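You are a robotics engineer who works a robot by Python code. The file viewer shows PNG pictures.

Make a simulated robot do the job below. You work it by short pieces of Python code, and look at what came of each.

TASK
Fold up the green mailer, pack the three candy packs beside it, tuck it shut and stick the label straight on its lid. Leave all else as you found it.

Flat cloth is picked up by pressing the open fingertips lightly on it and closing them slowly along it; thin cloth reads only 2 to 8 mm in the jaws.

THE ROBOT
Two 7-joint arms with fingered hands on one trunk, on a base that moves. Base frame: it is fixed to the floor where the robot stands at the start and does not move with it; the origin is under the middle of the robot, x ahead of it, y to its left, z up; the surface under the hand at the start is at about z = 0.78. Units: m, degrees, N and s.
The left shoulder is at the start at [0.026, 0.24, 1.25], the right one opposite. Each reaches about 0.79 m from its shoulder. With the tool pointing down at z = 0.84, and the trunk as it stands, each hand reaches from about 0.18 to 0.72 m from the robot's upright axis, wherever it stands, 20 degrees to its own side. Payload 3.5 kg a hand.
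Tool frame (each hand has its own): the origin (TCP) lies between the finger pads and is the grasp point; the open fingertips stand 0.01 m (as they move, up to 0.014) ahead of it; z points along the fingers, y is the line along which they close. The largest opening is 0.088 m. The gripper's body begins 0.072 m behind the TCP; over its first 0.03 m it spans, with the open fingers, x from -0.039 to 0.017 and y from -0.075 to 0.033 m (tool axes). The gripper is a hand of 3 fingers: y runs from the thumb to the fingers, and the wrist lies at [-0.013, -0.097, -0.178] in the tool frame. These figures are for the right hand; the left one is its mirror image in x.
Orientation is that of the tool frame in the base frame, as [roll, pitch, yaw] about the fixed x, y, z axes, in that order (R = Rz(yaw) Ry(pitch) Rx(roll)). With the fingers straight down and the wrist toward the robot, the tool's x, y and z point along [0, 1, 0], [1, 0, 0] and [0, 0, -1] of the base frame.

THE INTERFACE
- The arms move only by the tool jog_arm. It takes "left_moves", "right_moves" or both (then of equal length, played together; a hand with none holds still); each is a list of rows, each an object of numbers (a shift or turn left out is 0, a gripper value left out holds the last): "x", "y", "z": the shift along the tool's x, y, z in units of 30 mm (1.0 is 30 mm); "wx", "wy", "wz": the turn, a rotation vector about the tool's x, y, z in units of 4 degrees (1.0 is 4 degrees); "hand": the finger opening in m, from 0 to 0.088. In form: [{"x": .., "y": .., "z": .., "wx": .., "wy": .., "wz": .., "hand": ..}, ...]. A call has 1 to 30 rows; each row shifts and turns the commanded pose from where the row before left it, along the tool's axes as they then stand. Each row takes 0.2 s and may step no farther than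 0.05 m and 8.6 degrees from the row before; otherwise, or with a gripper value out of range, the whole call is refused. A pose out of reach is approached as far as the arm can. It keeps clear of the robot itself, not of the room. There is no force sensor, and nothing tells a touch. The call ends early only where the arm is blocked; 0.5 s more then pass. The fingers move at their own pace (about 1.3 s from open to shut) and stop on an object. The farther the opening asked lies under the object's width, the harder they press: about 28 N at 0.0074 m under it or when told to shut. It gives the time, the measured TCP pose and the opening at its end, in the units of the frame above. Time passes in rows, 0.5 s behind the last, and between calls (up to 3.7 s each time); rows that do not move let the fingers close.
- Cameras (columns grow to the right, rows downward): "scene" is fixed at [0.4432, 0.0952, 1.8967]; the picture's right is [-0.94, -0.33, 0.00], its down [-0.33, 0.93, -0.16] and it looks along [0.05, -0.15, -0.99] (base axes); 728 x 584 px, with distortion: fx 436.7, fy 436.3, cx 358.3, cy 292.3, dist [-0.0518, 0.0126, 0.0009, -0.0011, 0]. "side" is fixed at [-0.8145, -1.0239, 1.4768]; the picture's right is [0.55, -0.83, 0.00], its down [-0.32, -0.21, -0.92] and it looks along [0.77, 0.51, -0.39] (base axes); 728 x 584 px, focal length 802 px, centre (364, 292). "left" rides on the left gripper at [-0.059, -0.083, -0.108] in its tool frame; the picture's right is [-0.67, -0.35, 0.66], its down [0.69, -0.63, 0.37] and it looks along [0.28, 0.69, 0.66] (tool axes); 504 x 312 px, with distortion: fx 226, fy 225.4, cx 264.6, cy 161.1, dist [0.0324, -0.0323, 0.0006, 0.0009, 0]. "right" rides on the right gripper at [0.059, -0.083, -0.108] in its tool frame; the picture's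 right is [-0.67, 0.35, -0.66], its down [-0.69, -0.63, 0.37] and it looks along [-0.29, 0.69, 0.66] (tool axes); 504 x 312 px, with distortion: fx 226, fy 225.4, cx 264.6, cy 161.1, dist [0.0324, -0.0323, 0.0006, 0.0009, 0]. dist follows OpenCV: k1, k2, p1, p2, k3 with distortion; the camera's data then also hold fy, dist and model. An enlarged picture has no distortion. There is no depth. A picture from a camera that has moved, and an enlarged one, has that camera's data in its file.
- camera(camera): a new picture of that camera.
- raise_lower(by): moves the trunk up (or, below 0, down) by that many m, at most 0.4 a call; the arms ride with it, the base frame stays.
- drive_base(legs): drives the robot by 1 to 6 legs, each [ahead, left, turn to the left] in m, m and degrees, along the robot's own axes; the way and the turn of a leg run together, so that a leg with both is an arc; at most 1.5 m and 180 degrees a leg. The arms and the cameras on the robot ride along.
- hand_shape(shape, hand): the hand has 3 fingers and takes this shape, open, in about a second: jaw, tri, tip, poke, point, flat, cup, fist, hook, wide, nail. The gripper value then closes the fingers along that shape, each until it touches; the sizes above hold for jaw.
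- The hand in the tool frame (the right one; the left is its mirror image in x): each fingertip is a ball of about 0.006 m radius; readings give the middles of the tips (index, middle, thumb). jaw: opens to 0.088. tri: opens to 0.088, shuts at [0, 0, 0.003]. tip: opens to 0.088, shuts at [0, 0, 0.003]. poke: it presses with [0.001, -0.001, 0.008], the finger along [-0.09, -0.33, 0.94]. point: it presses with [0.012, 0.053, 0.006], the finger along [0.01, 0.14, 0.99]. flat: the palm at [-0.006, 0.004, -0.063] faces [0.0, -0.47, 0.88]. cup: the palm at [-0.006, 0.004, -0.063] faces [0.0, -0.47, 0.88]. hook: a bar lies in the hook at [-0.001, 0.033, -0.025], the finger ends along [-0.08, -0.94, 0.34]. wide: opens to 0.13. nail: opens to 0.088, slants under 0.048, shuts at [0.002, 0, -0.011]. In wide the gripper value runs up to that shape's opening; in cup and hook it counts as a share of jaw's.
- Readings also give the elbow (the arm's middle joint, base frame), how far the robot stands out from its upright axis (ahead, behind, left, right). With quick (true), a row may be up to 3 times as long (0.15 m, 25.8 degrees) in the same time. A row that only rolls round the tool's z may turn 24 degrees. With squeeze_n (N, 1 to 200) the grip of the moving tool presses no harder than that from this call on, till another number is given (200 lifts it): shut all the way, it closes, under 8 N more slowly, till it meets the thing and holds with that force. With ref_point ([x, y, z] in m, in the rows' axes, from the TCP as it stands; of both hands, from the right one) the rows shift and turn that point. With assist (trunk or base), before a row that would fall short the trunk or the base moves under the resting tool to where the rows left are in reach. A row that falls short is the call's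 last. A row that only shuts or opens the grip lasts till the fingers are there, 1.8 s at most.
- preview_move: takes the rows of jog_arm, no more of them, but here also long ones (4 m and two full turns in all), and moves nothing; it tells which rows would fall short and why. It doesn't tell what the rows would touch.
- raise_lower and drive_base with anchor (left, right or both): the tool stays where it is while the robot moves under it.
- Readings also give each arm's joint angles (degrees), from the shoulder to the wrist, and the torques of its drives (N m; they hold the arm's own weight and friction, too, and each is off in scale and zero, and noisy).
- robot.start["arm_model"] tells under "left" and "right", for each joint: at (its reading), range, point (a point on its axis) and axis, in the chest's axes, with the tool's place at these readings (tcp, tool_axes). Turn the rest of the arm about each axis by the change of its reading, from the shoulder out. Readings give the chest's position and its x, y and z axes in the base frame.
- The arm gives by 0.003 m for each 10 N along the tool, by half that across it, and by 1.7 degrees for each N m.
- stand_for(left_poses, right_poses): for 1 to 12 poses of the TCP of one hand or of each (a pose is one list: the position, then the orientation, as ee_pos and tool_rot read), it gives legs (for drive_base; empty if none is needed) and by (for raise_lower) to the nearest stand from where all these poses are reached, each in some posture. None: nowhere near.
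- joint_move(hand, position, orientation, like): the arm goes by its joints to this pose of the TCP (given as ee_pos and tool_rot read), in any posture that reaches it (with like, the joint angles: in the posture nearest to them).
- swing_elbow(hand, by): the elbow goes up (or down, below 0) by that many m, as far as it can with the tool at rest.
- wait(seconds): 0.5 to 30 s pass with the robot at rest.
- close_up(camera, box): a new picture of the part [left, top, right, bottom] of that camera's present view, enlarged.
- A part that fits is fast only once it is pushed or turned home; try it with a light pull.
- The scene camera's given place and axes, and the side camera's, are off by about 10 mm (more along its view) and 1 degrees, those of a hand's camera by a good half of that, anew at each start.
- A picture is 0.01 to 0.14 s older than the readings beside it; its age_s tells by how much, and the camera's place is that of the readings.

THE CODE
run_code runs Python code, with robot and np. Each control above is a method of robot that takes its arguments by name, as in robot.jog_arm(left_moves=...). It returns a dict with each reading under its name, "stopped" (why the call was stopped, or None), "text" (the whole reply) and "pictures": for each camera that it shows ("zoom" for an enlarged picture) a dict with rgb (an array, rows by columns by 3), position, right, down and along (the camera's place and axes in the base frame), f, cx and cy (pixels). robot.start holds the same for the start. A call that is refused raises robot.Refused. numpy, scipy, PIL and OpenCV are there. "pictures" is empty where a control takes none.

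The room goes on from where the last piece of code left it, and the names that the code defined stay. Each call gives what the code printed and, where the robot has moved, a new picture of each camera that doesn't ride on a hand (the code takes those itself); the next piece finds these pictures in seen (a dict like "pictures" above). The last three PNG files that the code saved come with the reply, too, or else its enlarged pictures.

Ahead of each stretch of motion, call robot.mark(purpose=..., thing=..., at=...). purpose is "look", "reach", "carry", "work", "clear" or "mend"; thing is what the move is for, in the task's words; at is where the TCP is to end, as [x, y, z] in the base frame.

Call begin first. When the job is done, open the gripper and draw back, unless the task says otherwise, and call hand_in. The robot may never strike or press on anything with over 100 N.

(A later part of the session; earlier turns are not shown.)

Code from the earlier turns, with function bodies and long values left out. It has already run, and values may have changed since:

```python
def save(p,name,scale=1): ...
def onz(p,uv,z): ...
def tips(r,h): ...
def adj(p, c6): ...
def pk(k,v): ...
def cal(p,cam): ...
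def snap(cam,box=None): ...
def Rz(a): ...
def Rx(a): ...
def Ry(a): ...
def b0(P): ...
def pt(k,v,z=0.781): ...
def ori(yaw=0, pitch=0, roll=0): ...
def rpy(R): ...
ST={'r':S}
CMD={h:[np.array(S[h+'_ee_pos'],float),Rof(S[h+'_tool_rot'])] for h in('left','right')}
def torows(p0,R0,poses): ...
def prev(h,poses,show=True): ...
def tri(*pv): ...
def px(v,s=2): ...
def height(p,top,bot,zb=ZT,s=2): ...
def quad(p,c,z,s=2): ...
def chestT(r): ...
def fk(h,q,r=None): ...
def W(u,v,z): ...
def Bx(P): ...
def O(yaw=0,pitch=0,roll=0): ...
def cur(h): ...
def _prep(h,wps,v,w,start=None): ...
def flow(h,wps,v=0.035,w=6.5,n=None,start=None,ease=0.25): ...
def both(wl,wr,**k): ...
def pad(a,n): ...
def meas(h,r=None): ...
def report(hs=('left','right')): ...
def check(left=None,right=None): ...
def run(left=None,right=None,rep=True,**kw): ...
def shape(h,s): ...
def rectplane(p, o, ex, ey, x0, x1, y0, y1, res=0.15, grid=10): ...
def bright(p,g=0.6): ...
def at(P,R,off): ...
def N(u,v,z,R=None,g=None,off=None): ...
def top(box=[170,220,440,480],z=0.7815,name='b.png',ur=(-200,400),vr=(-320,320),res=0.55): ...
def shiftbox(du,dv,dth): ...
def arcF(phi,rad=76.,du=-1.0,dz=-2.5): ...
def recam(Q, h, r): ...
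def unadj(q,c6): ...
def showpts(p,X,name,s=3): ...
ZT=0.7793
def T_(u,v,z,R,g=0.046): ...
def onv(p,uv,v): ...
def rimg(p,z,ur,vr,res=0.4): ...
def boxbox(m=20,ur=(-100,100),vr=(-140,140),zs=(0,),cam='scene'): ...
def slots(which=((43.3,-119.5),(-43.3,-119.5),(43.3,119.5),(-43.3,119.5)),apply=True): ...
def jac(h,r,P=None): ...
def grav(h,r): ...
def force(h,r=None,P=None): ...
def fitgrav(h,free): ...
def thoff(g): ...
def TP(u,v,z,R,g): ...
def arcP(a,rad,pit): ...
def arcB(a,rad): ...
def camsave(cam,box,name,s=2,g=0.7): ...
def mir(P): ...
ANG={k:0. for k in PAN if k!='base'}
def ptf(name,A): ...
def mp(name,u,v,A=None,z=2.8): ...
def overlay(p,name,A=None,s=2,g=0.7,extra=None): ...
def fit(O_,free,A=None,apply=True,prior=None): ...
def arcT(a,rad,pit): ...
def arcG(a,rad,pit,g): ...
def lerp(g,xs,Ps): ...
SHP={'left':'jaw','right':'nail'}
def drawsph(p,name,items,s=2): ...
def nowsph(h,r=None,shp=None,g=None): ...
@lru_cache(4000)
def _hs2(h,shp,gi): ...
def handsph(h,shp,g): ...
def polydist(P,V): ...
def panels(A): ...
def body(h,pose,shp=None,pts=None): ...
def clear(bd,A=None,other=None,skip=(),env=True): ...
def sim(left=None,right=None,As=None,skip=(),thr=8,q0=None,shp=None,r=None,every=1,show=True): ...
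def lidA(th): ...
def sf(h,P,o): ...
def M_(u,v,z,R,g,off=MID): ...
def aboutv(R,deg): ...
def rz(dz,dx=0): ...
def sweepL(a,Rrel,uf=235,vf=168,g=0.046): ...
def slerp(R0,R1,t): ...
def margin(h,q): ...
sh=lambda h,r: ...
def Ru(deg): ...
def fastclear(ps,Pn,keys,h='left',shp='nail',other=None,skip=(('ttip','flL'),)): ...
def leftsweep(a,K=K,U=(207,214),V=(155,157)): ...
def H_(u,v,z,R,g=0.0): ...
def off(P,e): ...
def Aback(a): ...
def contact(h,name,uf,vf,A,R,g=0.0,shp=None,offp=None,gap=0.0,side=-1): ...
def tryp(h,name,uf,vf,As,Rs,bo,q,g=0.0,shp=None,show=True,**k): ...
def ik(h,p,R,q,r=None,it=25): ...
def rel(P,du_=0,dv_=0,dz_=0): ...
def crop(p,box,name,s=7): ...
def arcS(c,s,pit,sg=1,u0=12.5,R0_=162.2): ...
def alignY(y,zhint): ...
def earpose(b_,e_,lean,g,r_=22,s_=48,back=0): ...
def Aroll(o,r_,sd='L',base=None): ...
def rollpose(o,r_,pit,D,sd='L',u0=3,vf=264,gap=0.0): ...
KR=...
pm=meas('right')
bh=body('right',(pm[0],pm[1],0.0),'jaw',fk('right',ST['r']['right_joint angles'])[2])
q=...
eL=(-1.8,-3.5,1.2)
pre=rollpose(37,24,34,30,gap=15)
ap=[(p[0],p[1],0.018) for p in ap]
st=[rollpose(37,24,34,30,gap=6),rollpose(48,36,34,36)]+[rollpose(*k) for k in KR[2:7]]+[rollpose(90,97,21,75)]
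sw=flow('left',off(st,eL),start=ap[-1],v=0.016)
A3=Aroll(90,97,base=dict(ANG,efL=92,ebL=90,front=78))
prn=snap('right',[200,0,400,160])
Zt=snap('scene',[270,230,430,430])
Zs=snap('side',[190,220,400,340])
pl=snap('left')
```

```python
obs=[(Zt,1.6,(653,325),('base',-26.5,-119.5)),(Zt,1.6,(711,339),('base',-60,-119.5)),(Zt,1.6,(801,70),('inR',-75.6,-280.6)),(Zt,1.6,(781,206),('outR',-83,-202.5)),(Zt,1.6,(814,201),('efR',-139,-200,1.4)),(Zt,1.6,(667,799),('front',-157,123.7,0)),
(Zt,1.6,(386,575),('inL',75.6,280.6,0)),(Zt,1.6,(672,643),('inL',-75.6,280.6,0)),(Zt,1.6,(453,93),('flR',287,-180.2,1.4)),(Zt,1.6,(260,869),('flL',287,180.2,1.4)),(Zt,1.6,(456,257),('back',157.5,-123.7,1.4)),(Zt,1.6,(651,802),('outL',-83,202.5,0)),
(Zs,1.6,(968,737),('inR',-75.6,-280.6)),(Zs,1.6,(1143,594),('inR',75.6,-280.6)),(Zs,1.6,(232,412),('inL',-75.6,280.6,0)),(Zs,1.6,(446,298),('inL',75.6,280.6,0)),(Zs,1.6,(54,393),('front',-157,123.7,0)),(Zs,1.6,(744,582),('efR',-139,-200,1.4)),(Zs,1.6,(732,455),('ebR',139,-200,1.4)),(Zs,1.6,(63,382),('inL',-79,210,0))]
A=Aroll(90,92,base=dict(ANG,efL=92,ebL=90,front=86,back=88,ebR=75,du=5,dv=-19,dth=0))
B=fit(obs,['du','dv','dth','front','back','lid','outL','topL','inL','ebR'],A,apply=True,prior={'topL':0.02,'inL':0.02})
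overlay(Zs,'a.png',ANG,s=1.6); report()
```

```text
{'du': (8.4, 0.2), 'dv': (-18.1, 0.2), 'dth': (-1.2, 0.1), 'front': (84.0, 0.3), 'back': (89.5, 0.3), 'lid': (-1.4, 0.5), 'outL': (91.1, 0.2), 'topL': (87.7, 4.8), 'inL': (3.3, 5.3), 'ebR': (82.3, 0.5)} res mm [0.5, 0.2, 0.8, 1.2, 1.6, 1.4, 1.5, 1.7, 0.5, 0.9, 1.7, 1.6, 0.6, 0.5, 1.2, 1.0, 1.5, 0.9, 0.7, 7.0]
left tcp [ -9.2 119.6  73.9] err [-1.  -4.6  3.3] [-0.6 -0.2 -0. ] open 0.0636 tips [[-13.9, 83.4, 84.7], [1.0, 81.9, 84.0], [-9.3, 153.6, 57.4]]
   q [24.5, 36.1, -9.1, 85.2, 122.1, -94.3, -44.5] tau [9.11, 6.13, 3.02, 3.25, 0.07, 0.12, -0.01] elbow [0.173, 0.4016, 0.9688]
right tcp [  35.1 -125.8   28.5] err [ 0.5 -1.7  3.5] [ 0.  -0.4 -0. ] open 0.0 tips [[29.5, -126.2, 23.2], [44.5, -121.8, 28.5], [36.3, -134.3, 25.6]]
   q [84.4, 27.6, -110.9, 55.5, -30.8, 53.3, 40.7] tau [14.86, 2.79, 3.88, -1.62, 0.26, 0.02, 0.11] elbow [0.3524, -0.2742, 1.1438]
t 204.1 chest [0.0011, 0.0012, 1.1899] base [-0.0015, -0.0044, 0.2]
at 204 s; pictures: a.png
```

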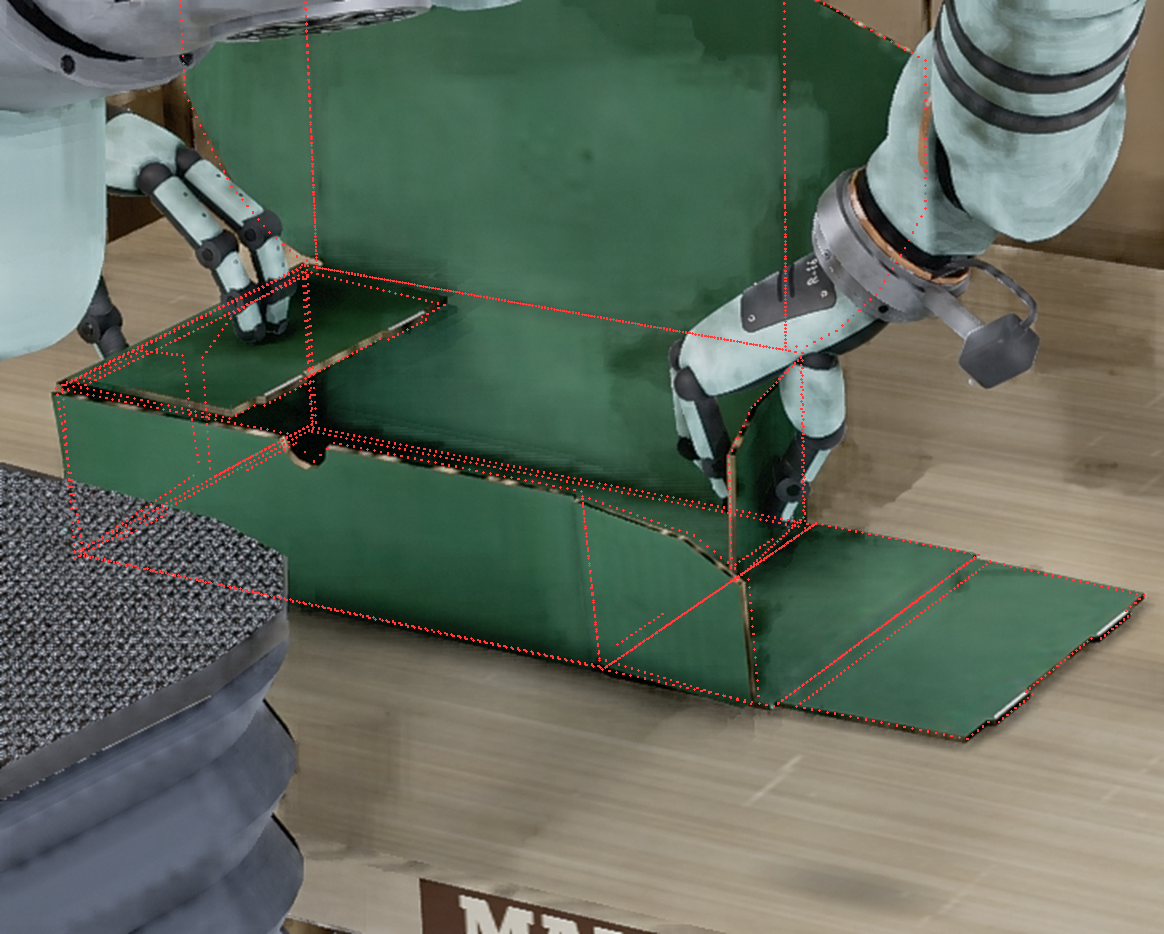

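```python
def roll2(th,r_,pit,vT,sg=1,u0=-8):
    t=np.radians(th); F=np.array([u0,sg*(119.5-r_*np.cos(t)-7.7*np.sin(t)),76.9-r_*np.sin(t)+7.7*np.cos(t)])
    D=(vT-abs(F[1]))/np.cos(np.radians(pit)); R=O(-90*sg,pit)
    return (at(W(*F),R,np.array([0.002*sg,D/2000,0.0025])),R,D/1000-0.0125)
eL=(-1,-4,2.2)
P=off([roll2(*k) for k in[(5,37.5,20,148),(13,38,19,142),(25,40,16,137.5),(40,42,12,135.8),(55,44,8,135.5),(68,46,4,135.3)]],eL)
print([(np.round(Bx(p[0])).tolist(),round(p[2],3)) for p in P],np.round(Bx(CMD['left'][0])),check(P))
robot.mark(purpose='work',thing='green mailer, roll the left inner wall down',at=[float(x) for x in P[-1][0]])
run(P,None); print(force('left'),force('right'))
A3=dict(ANG,topL=90,inL=68,outL=90,efL=92)
Zt=snap('scene',[280,300,420,430]); overlay(Zt,'c.png',A3,s=1.4,g=0.5)
Zs=snap('side',[190,220,350,320]); overlay(Zs,'a.png',A3,s=1.5,g=0.5)
prn=snap('right',[200,0,400,160]); overlay(prn,'b.png',A3,s=2,g=0.5)
```

```text
[([-9.0, 120.0, 69.0], np.float64(0.058)), ([-9.0, 116.0, 65.0], np.float64(0.052)), ([-9.0, 113.0, 59.0], np.float64(0.047)), ([-9.0, 114.0, 50.0], np.float64(0.042)), ([-9.0, 116.0, 42.0], np.float64(0.036)), ([-9.0, 119.0, 36.0], np.float64(0.028))] [ -8. 124.  71.] True
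left tcp [-10.9 115.4  38.1] err [-1.9 -4.   2.1] [-0.3  0.2 -0.2] open 0.0334 tips [[-16.3, 91.1, 35.7], [-2.1, 89.5, 36.8], [-10.3, 134.1, 34.6]]
   q [28.5, 36.6, -18.6, 87.3, 106.7, -94.0, -36.0] tau [9.88, 5.72, 3.39, 3.07, 0.15, 0.09, -0.03] elbow [0.1862, 0.3961, 0.9721]
t 205.8 chest [0.0014, 0.001, 1.1899] base [-0.0015, -0.0044, 0.2]
[ 0.3  0.5 -2. ] [ 0.1 -0.7 -0.6]
at 207 s; pictures: scene, side, c.png, a.png, b.png
```

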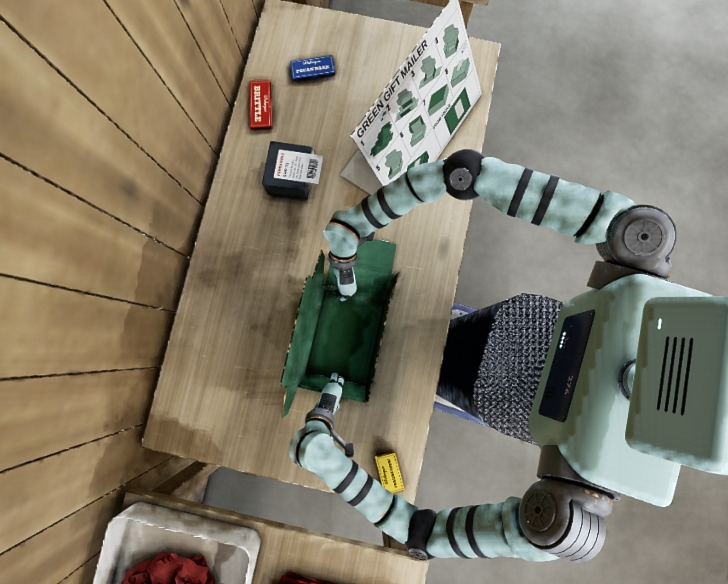

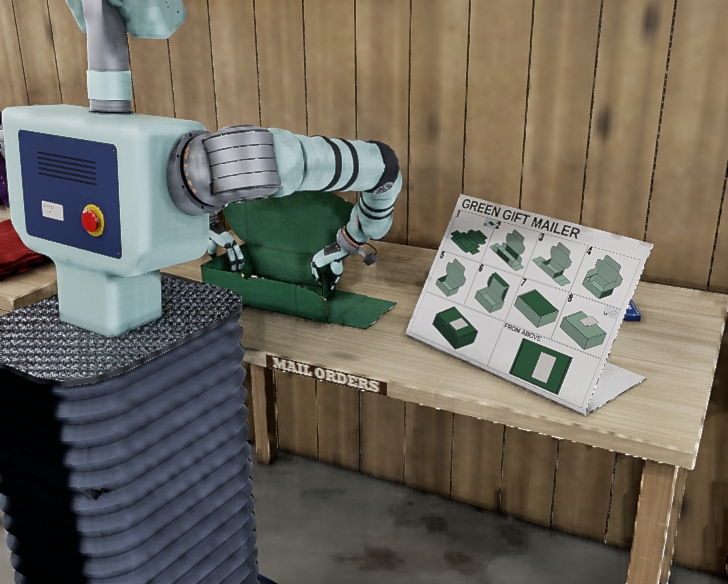

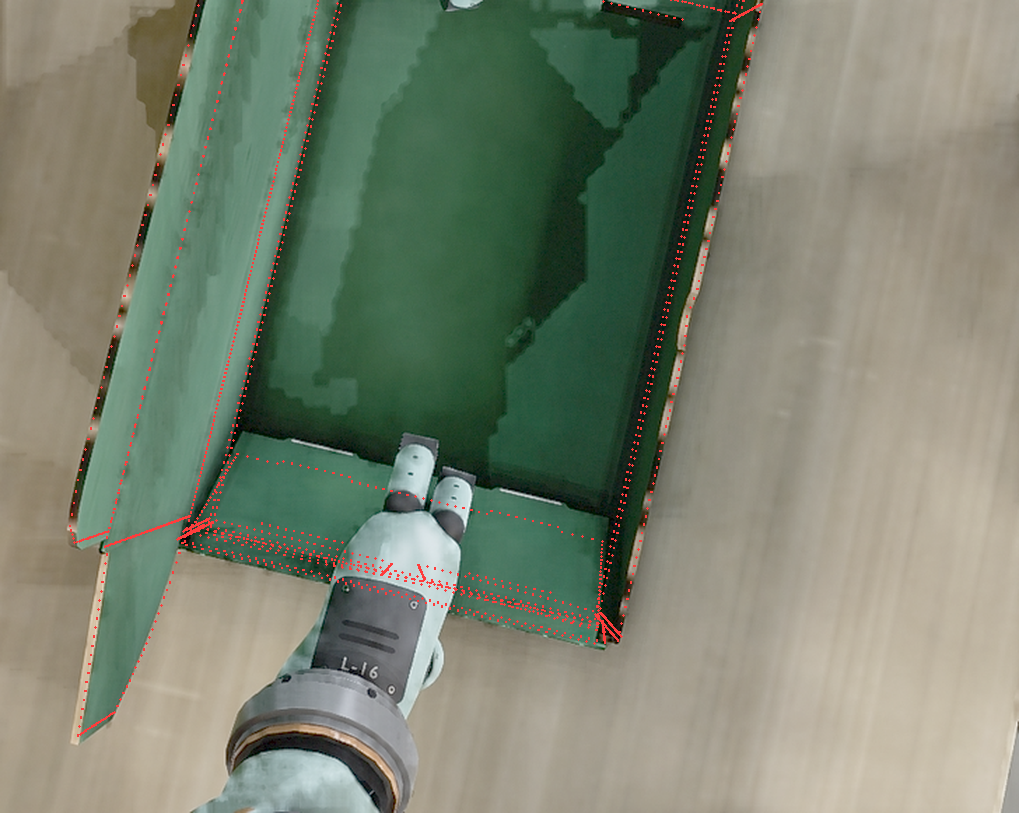

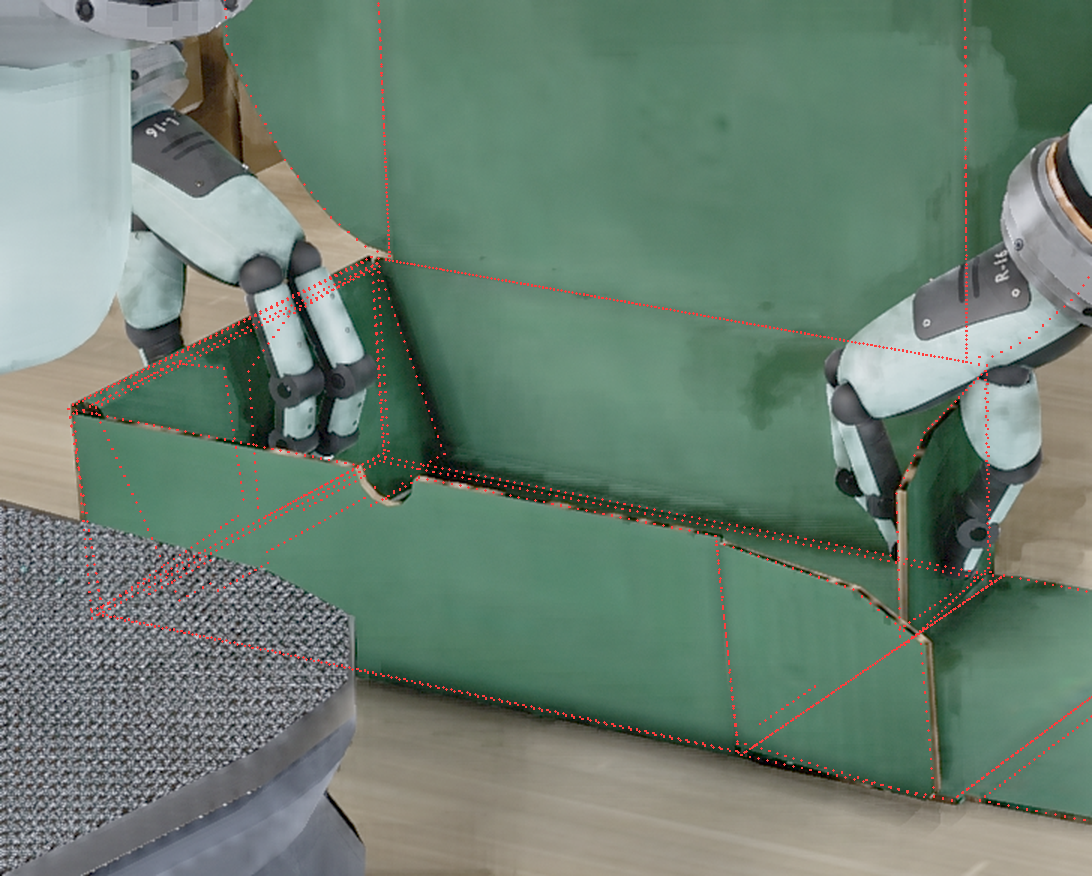

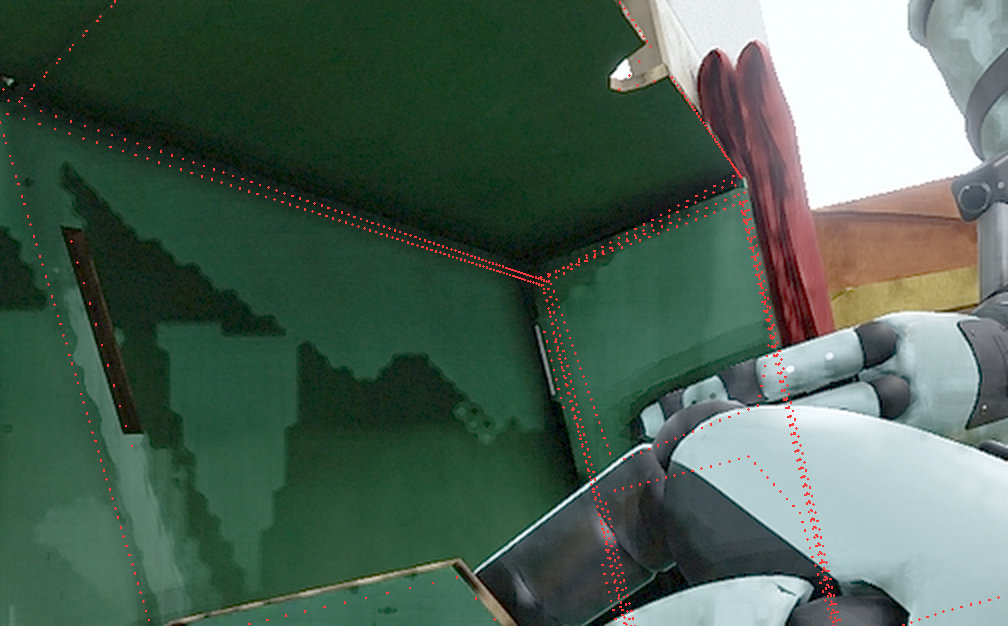

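```python
eL=(-1.5,-4,2.1)
P=off([(W(-9.5,118,34),O(-90,2.5),0.02),(W(-9.5,121,31),O(-90,1),0.012),(W(-9.5,123,29),O(-90,0),0.004),(W(-9.5,123.2,28),O(-90,0),0.0)],eL)
P+=[P[-1]]*2
robot.mark(purpose='work',thing='green mailer, press the left inner wall out against the ears',at=[float(x) for x in P[-1][0]])
r_=run(P,None); print(force('left'),force('right')); print([l for l in r_['text'].split('\n') if not l.startswith(('left_','right_','chest','trunk','robot x','stands','time'))])
A3=dict(ANG,topL=90,inL=90,outL=90,efL=90)
Zt=snap('scene',[295,345,395,420]); save(bright(Zt,0.5),'c.png',1.4)
Zs=snap('side',[190,220,350,320]); overlay(Zs,'a.png',A3,s=1.5,g=0.5)
prn=snap('right',[270,30,390,150]); save(bright(prn,0.5),'b.png',2)
```

```text
left tcp [ -9.1 120.1  35.1] err [-1.1 -7.1  9.2] [-0.7 -0.4 -0.1] open 0.0228 tips [[-14.0, 103.5, 33.1], [0.3, 101.9, 33.7], [-9.7, 133.3, 33.8]]
   q [29.4, 37.3, -20.0, 87.2, 104.4, -94.5, -34.6] tau [4.34, 4.84, 0.1, -0.63, -1.37, -1.04, -0.17] elbow [0.1918, 0.3972, 0.9773]
t 208.3 chest [0.0002, -0.0009, 1.1893] base [-0.0015, -0.0044, 0.2]
[  1.1   0.6 -17.3] [ 0.1 -0.6  0.3]
["left joints allow a turn about the tool's z of: [200.0, -130.0]"]
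at 208 s; pictures: scene, side, c.png, a.png, b.png
```

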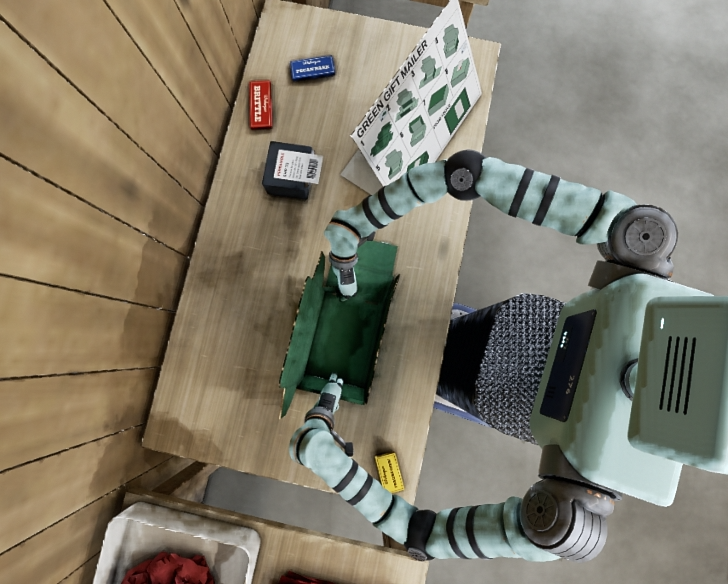

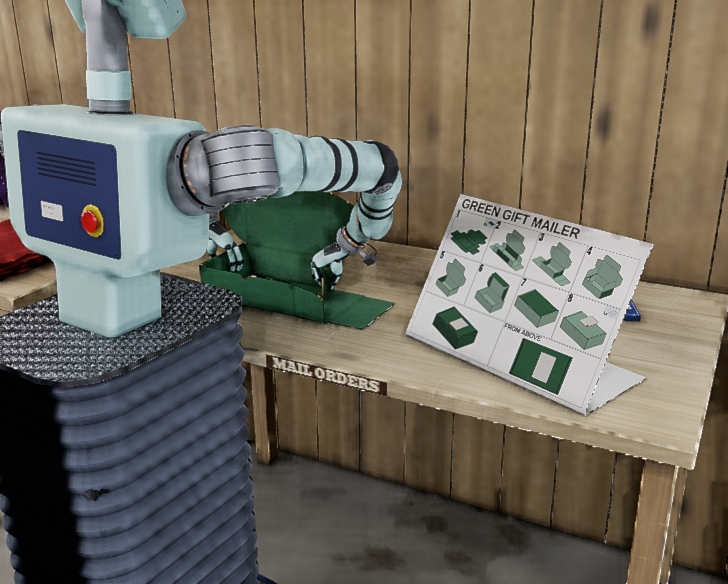

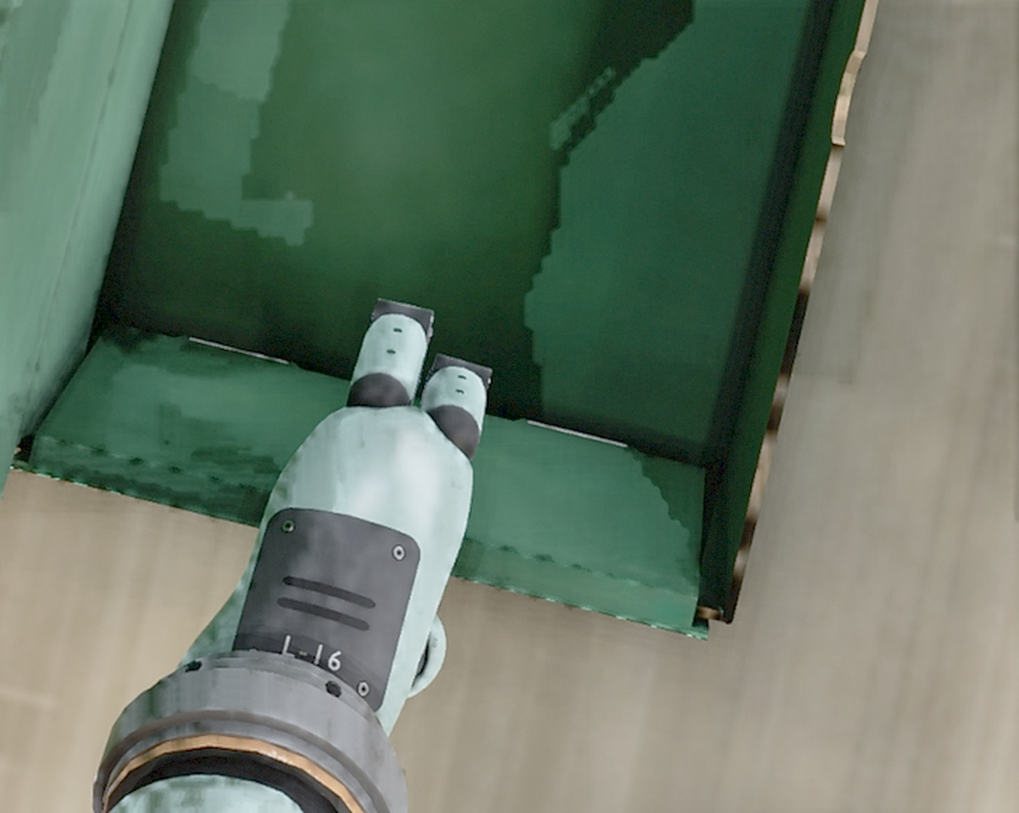

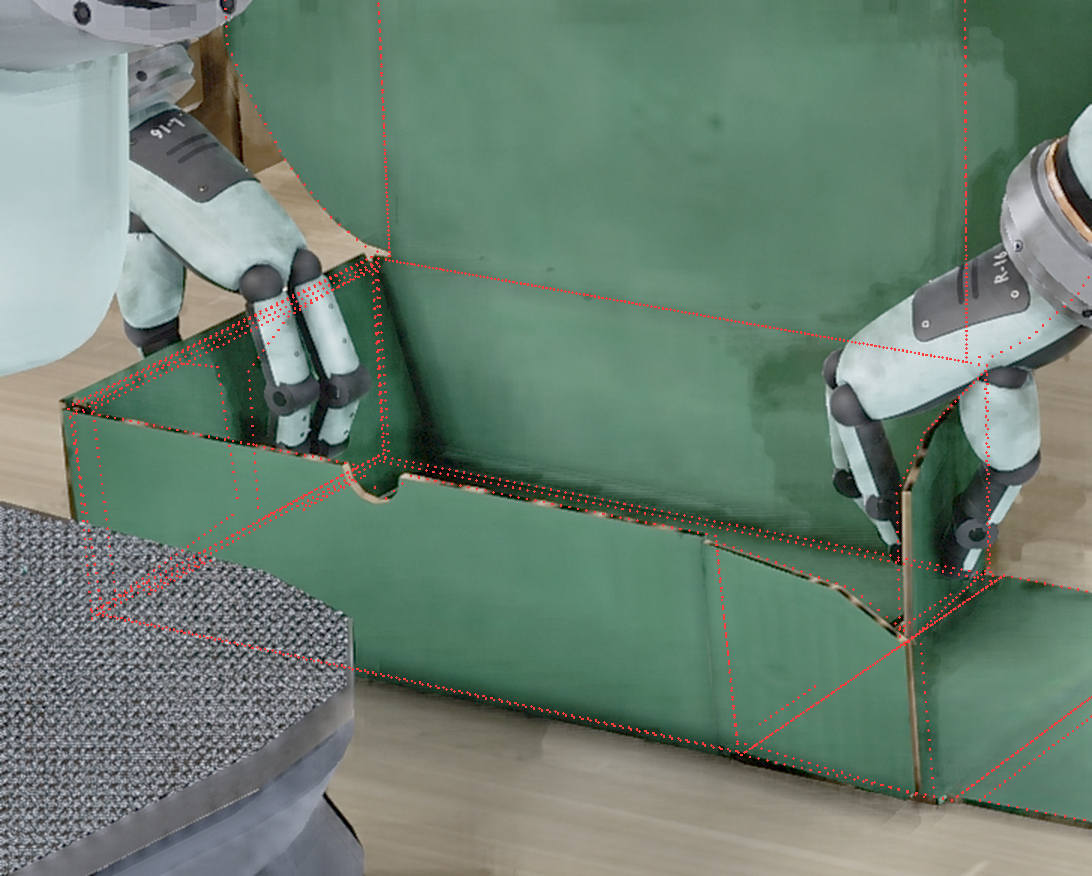

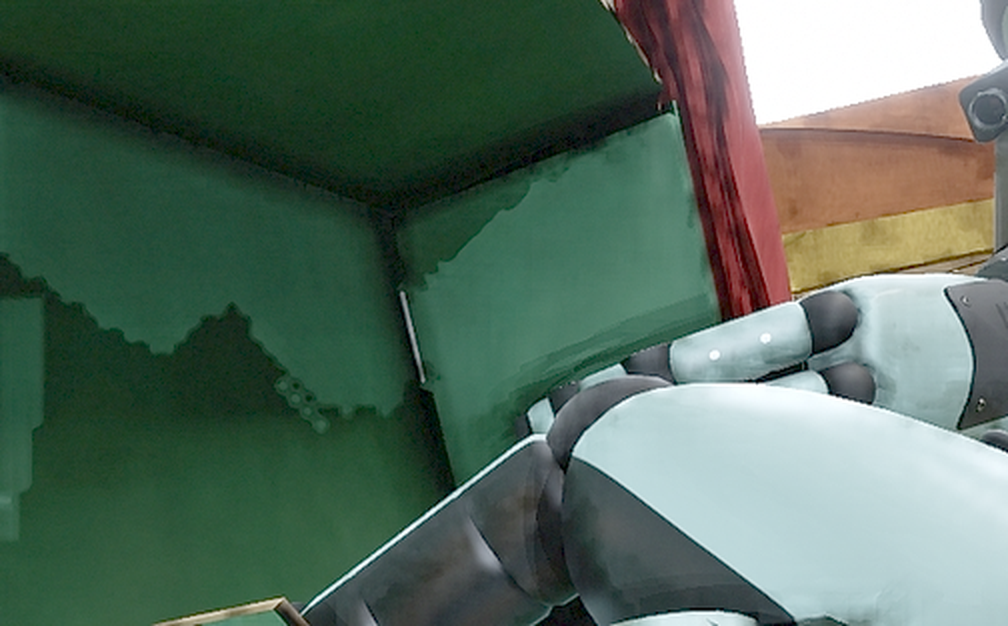

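```python
P=off([(W(-9.5,123.2,32),O(-90,1),0.0),(W(-9.5,123.2,35),O(-90,3),0.0),(W(-9.5,123.2,35.5),O(-90,4),0.0)],eL)
P+=[P[-1]]*2
r_=run(P,None); print(force('left'),force('right')); print([l for l in r_['text'].split('\n') if not l.startswith(('left_','right_','chest','trunk','robot x','stands','time'))])
Zt=snap('scene',[295,345,395,420]); overlay(Zt,'c.png',A3,s=1.4,g=0.5)
Zs=snap('side',[190,220,350,320]); overlay(Zs,'a.png',A3,s=1.5,g=0.5)
prn=snap('right',[270,30,390,150]); save(bright(prn,0.5),'b.png',2)
```

```text
left tcp [ -9.5 123.7  36.2] err [-1.5 -3.5  2.8] [-0.2 -0.  -0.1] open 0.0194 tips [[-13.0, 107.3, 34.1], [-0.8, 106.3, 35.2], [-8.5, 134.7, 35.0]]
   q [28.2, 37.3, -18.2, 86.6, 107.3, -94.1, -37.3] tau [10.04, 5.26, 3.53, 3.62, 0.46, 0.32, -0.02] elbow [0.1877, 0.4023, 0.9728]
t 209.7 chest [0.0011, 0.0011, 1.1897] base [-0.0015, -0.0044, 0.2]
[ 0.1 -0.9 -1.2] [ 0.5 -0.5 -0.4]
["left joints allow a turn about the tool's z of: [200.0, -140.0]"]
at 211 s; pictures: scene, side, c.png, a.png, b.png
```

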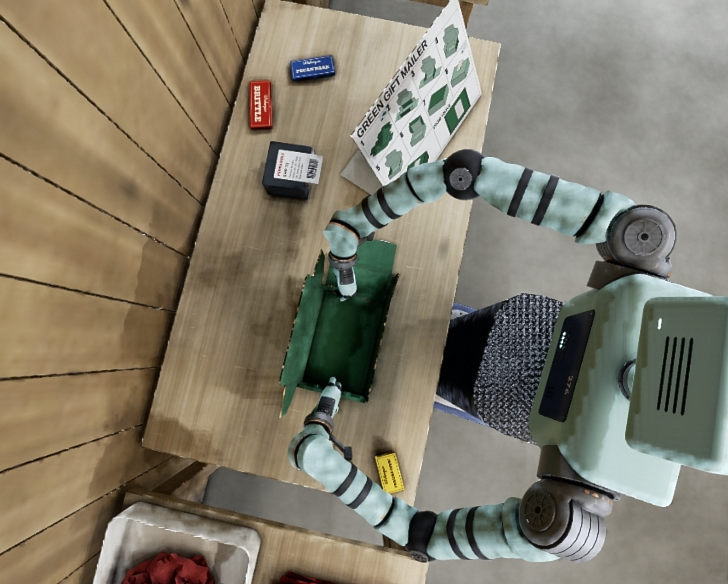

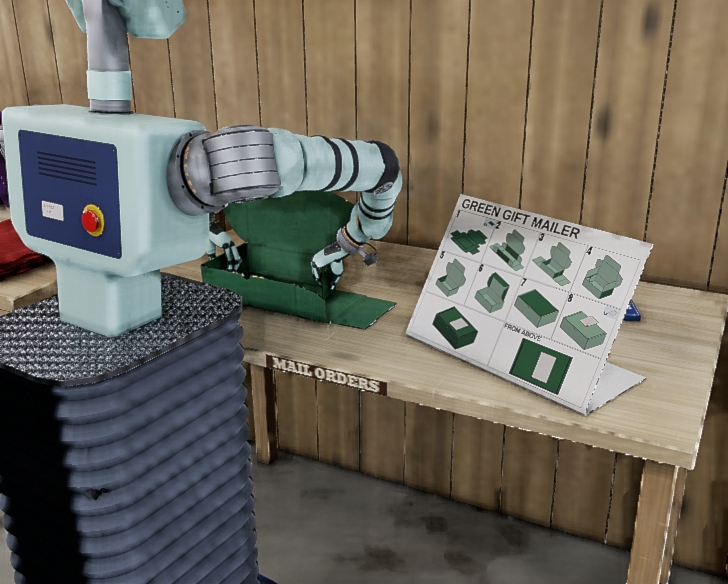

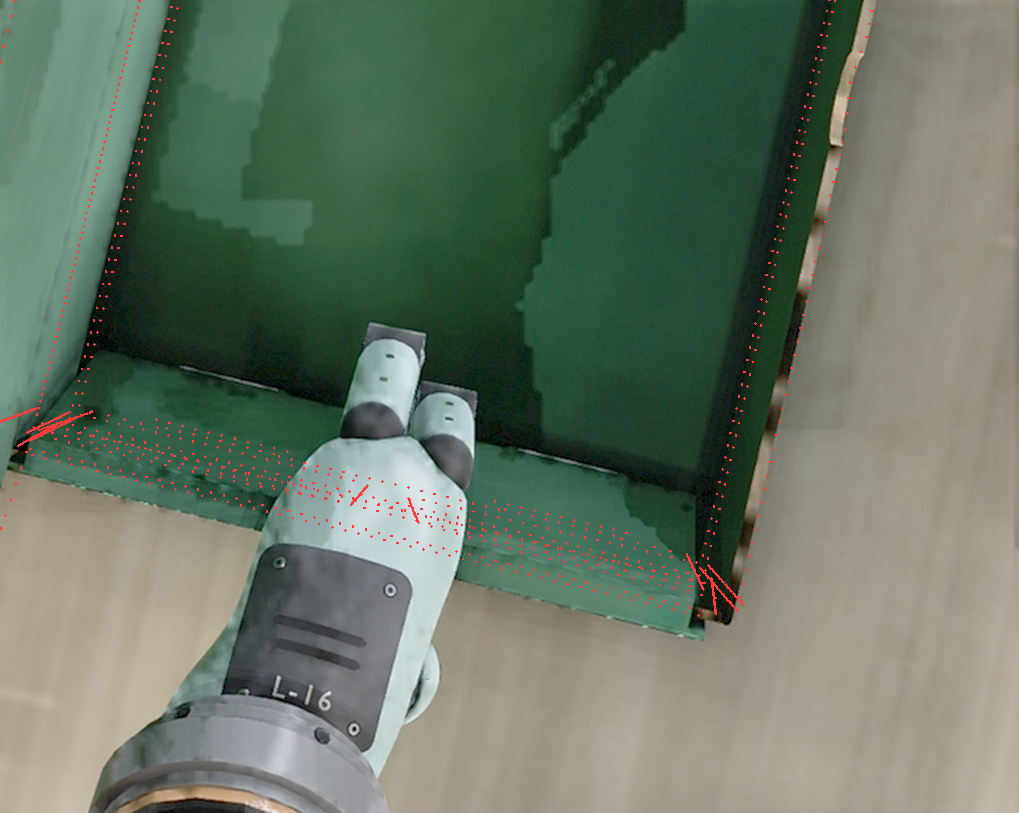

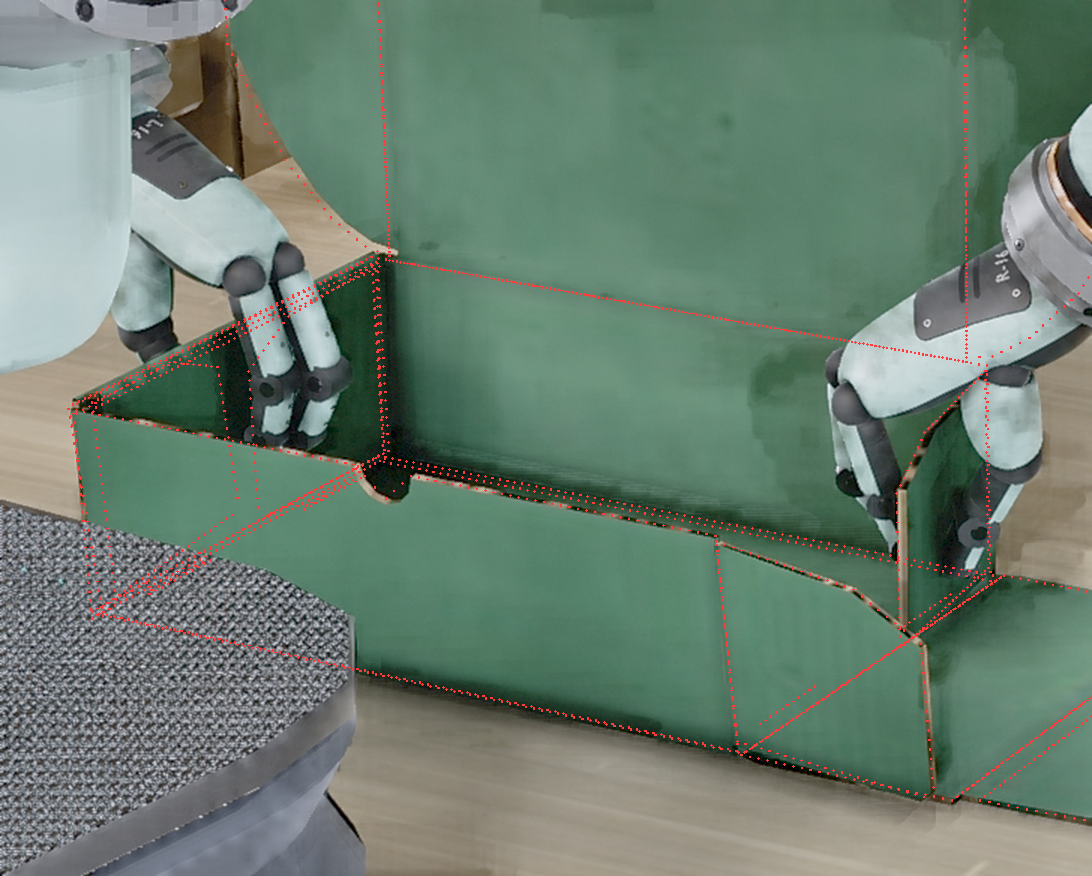

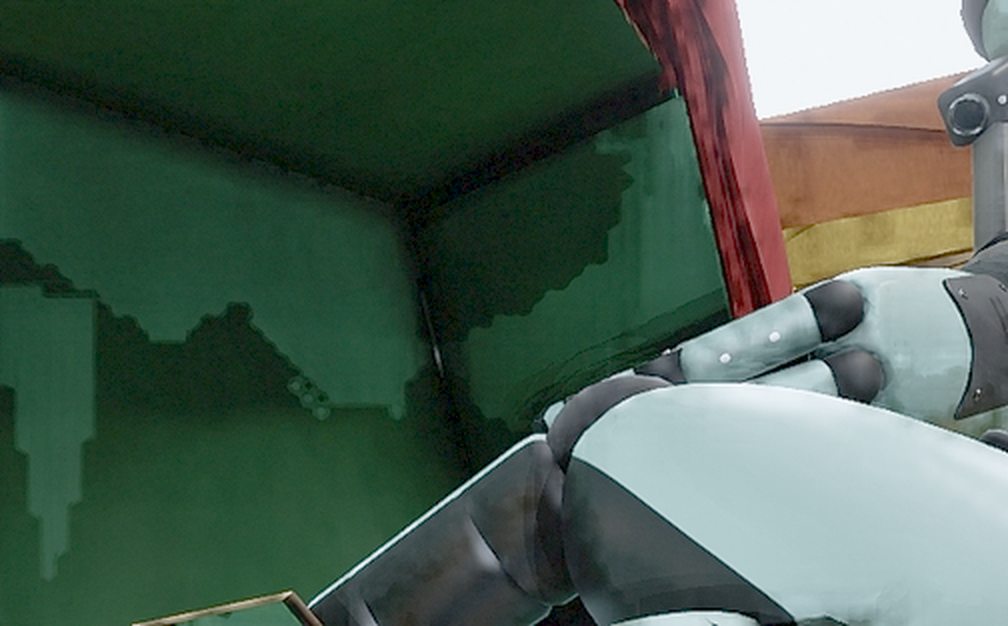

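```python
ST['r']=robot.wait(seconds=1.0); report(('left',)); print(force('left'))
Zt=snap('scene',[295,345,395,420]); save(bright(Zt,0.5),'c.png',1.4)
pl=snap('left'); save(bright(pl,0.7),'b.png',2.2)
print(np.round(Bx(onz(Zt,px([(181,368),(277,390),(522,449),(615,471)],1.4),ZT+0.004)),1))
print(np.round(Bx(onz(Zt,px([(8,466),(703,638)],1.4),ZT+0.077)),1))
```

```text
left tcp [ -9.5 123.4  35.2] err [-1.5 -3.8  1.8] [-0.1 -0.1 -0.2] open 0.0132 tips [[-11.9, 113.5, 34.9], [-0.6, 112.4, 35.1], [-8.0, 129.2, 34.9]]
   q [28.1, 37.3, -18.2, 86.6, 107.2, -94.0, -37.3] tau [11.39, 4.12, 3.72, 4.38, 0.78, 0.74, 0.01] elbow [0.1877, 0.4022, 0.974]
t 211.6 chest [0.0013, 0.0011, 1.1897] base [-0.0015, -0.0044, 0.2]
[ 1.1 -3.1 -0.2]
[[ 56.8 105.8   4. ]
 [ 32.3 105.6   4. ]
 [-30.2 105.7   4. ]
 [-53.8 105.6   4. ]]
[[ 84.  130.6  77. ]
 [-81.5 131.6  77. ]]
at 212 s; pictures: scene, side, c.png, b.png
```

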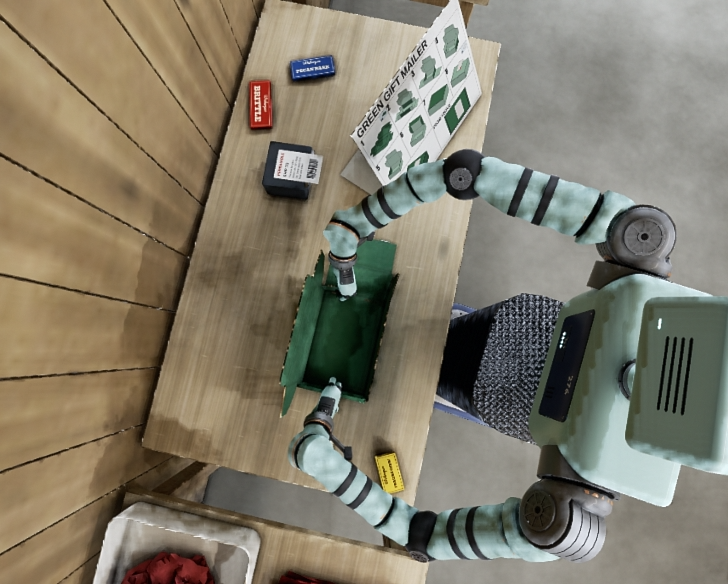

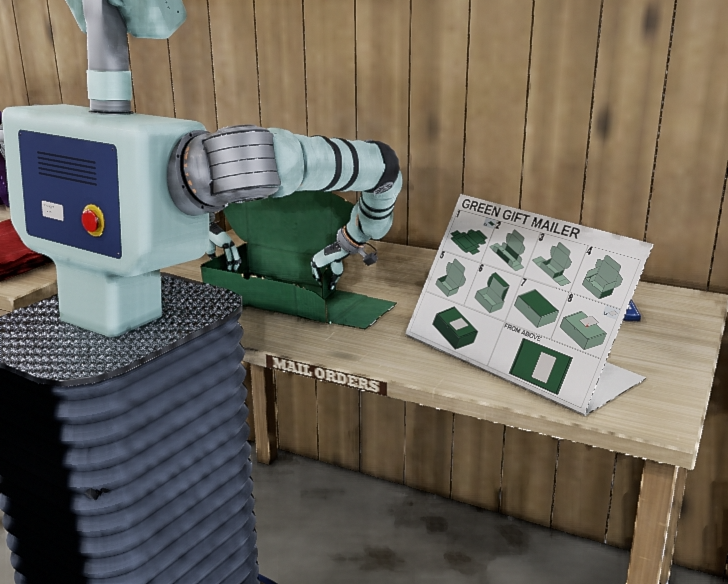

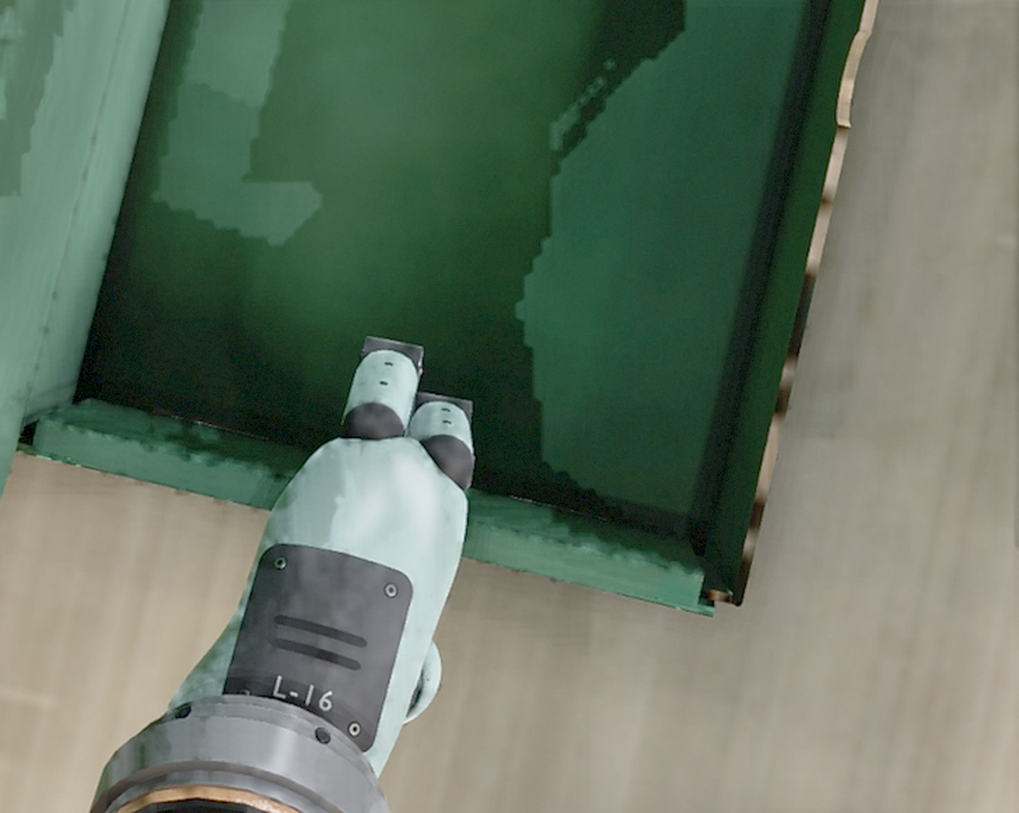

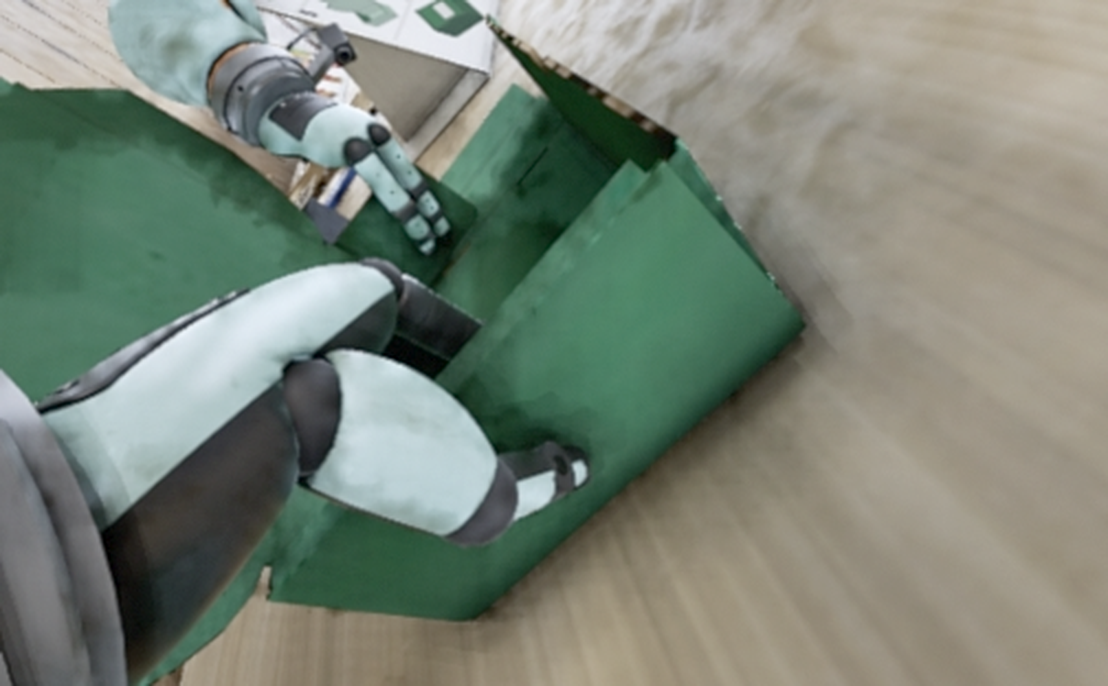

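```python
def extra(r): return [l for l in r['text'].split('\n') if not l.startswith(('left_','right_','chest','trunk','robot x','stands','time','left joints','right joints'))]
print(extra(ST['r']))
c0=cur('left')
P=[c0,c0]+off([(W(-9.5,123.2,33),O(-90,2),0.0),(W(-9.5,123.2,30),O(-90,0),0.0),(W(-9.5,123.2,27.5),O(-90,-2),0.0)],eL)
P+=[P[-1]]
robot.mark(purpose='work',thing='green mailer, press the left tabs into their slots',at=[float(x) for x in P[-1][0]])
r_=run(P,None); print(force('left'),force('right'),extra(r_))
Zt=snap('scene',[295,345,395,420]); save(bright(Zt,0.5),'c.png',1.4)
Zs=snap('side',[190,230,290,300]); save(bright(Zs,0.5),'a.png',1.5)
prn=snap('right',[270,30,390,150]); save(bright(prn,0.45),'b.png',2)
```

```text
[]
left tcp [-10.8 122.7  32.5] err [-2.8 -4.5  7.1] [-0.5 -0.4 -0.4] open 0.0132 tips [[-12.9, 113.3, 31.2], [-0.8, 112.4, 32.5], [-9.2, 128.4, 32.8]]
   q [29.7, 37.0, -20.4, 87.7, 102.5, -95.9, -32.8] tau [5.55, 3.11, 0.03, 0.54, -0.45, -0.02, -0.07] elbow [0.1945, 0.3968, 0.9749]
t 212.9 chest [0.0004, 0.0004, 1.1912] base [-0.0015, -0.0044, 0.2]
[  1.6  -4.2 -15.7] [-2.7  1.9 -0.2] []
at 213 s; pictures: scene, side, c.png, a.png, b.png
```

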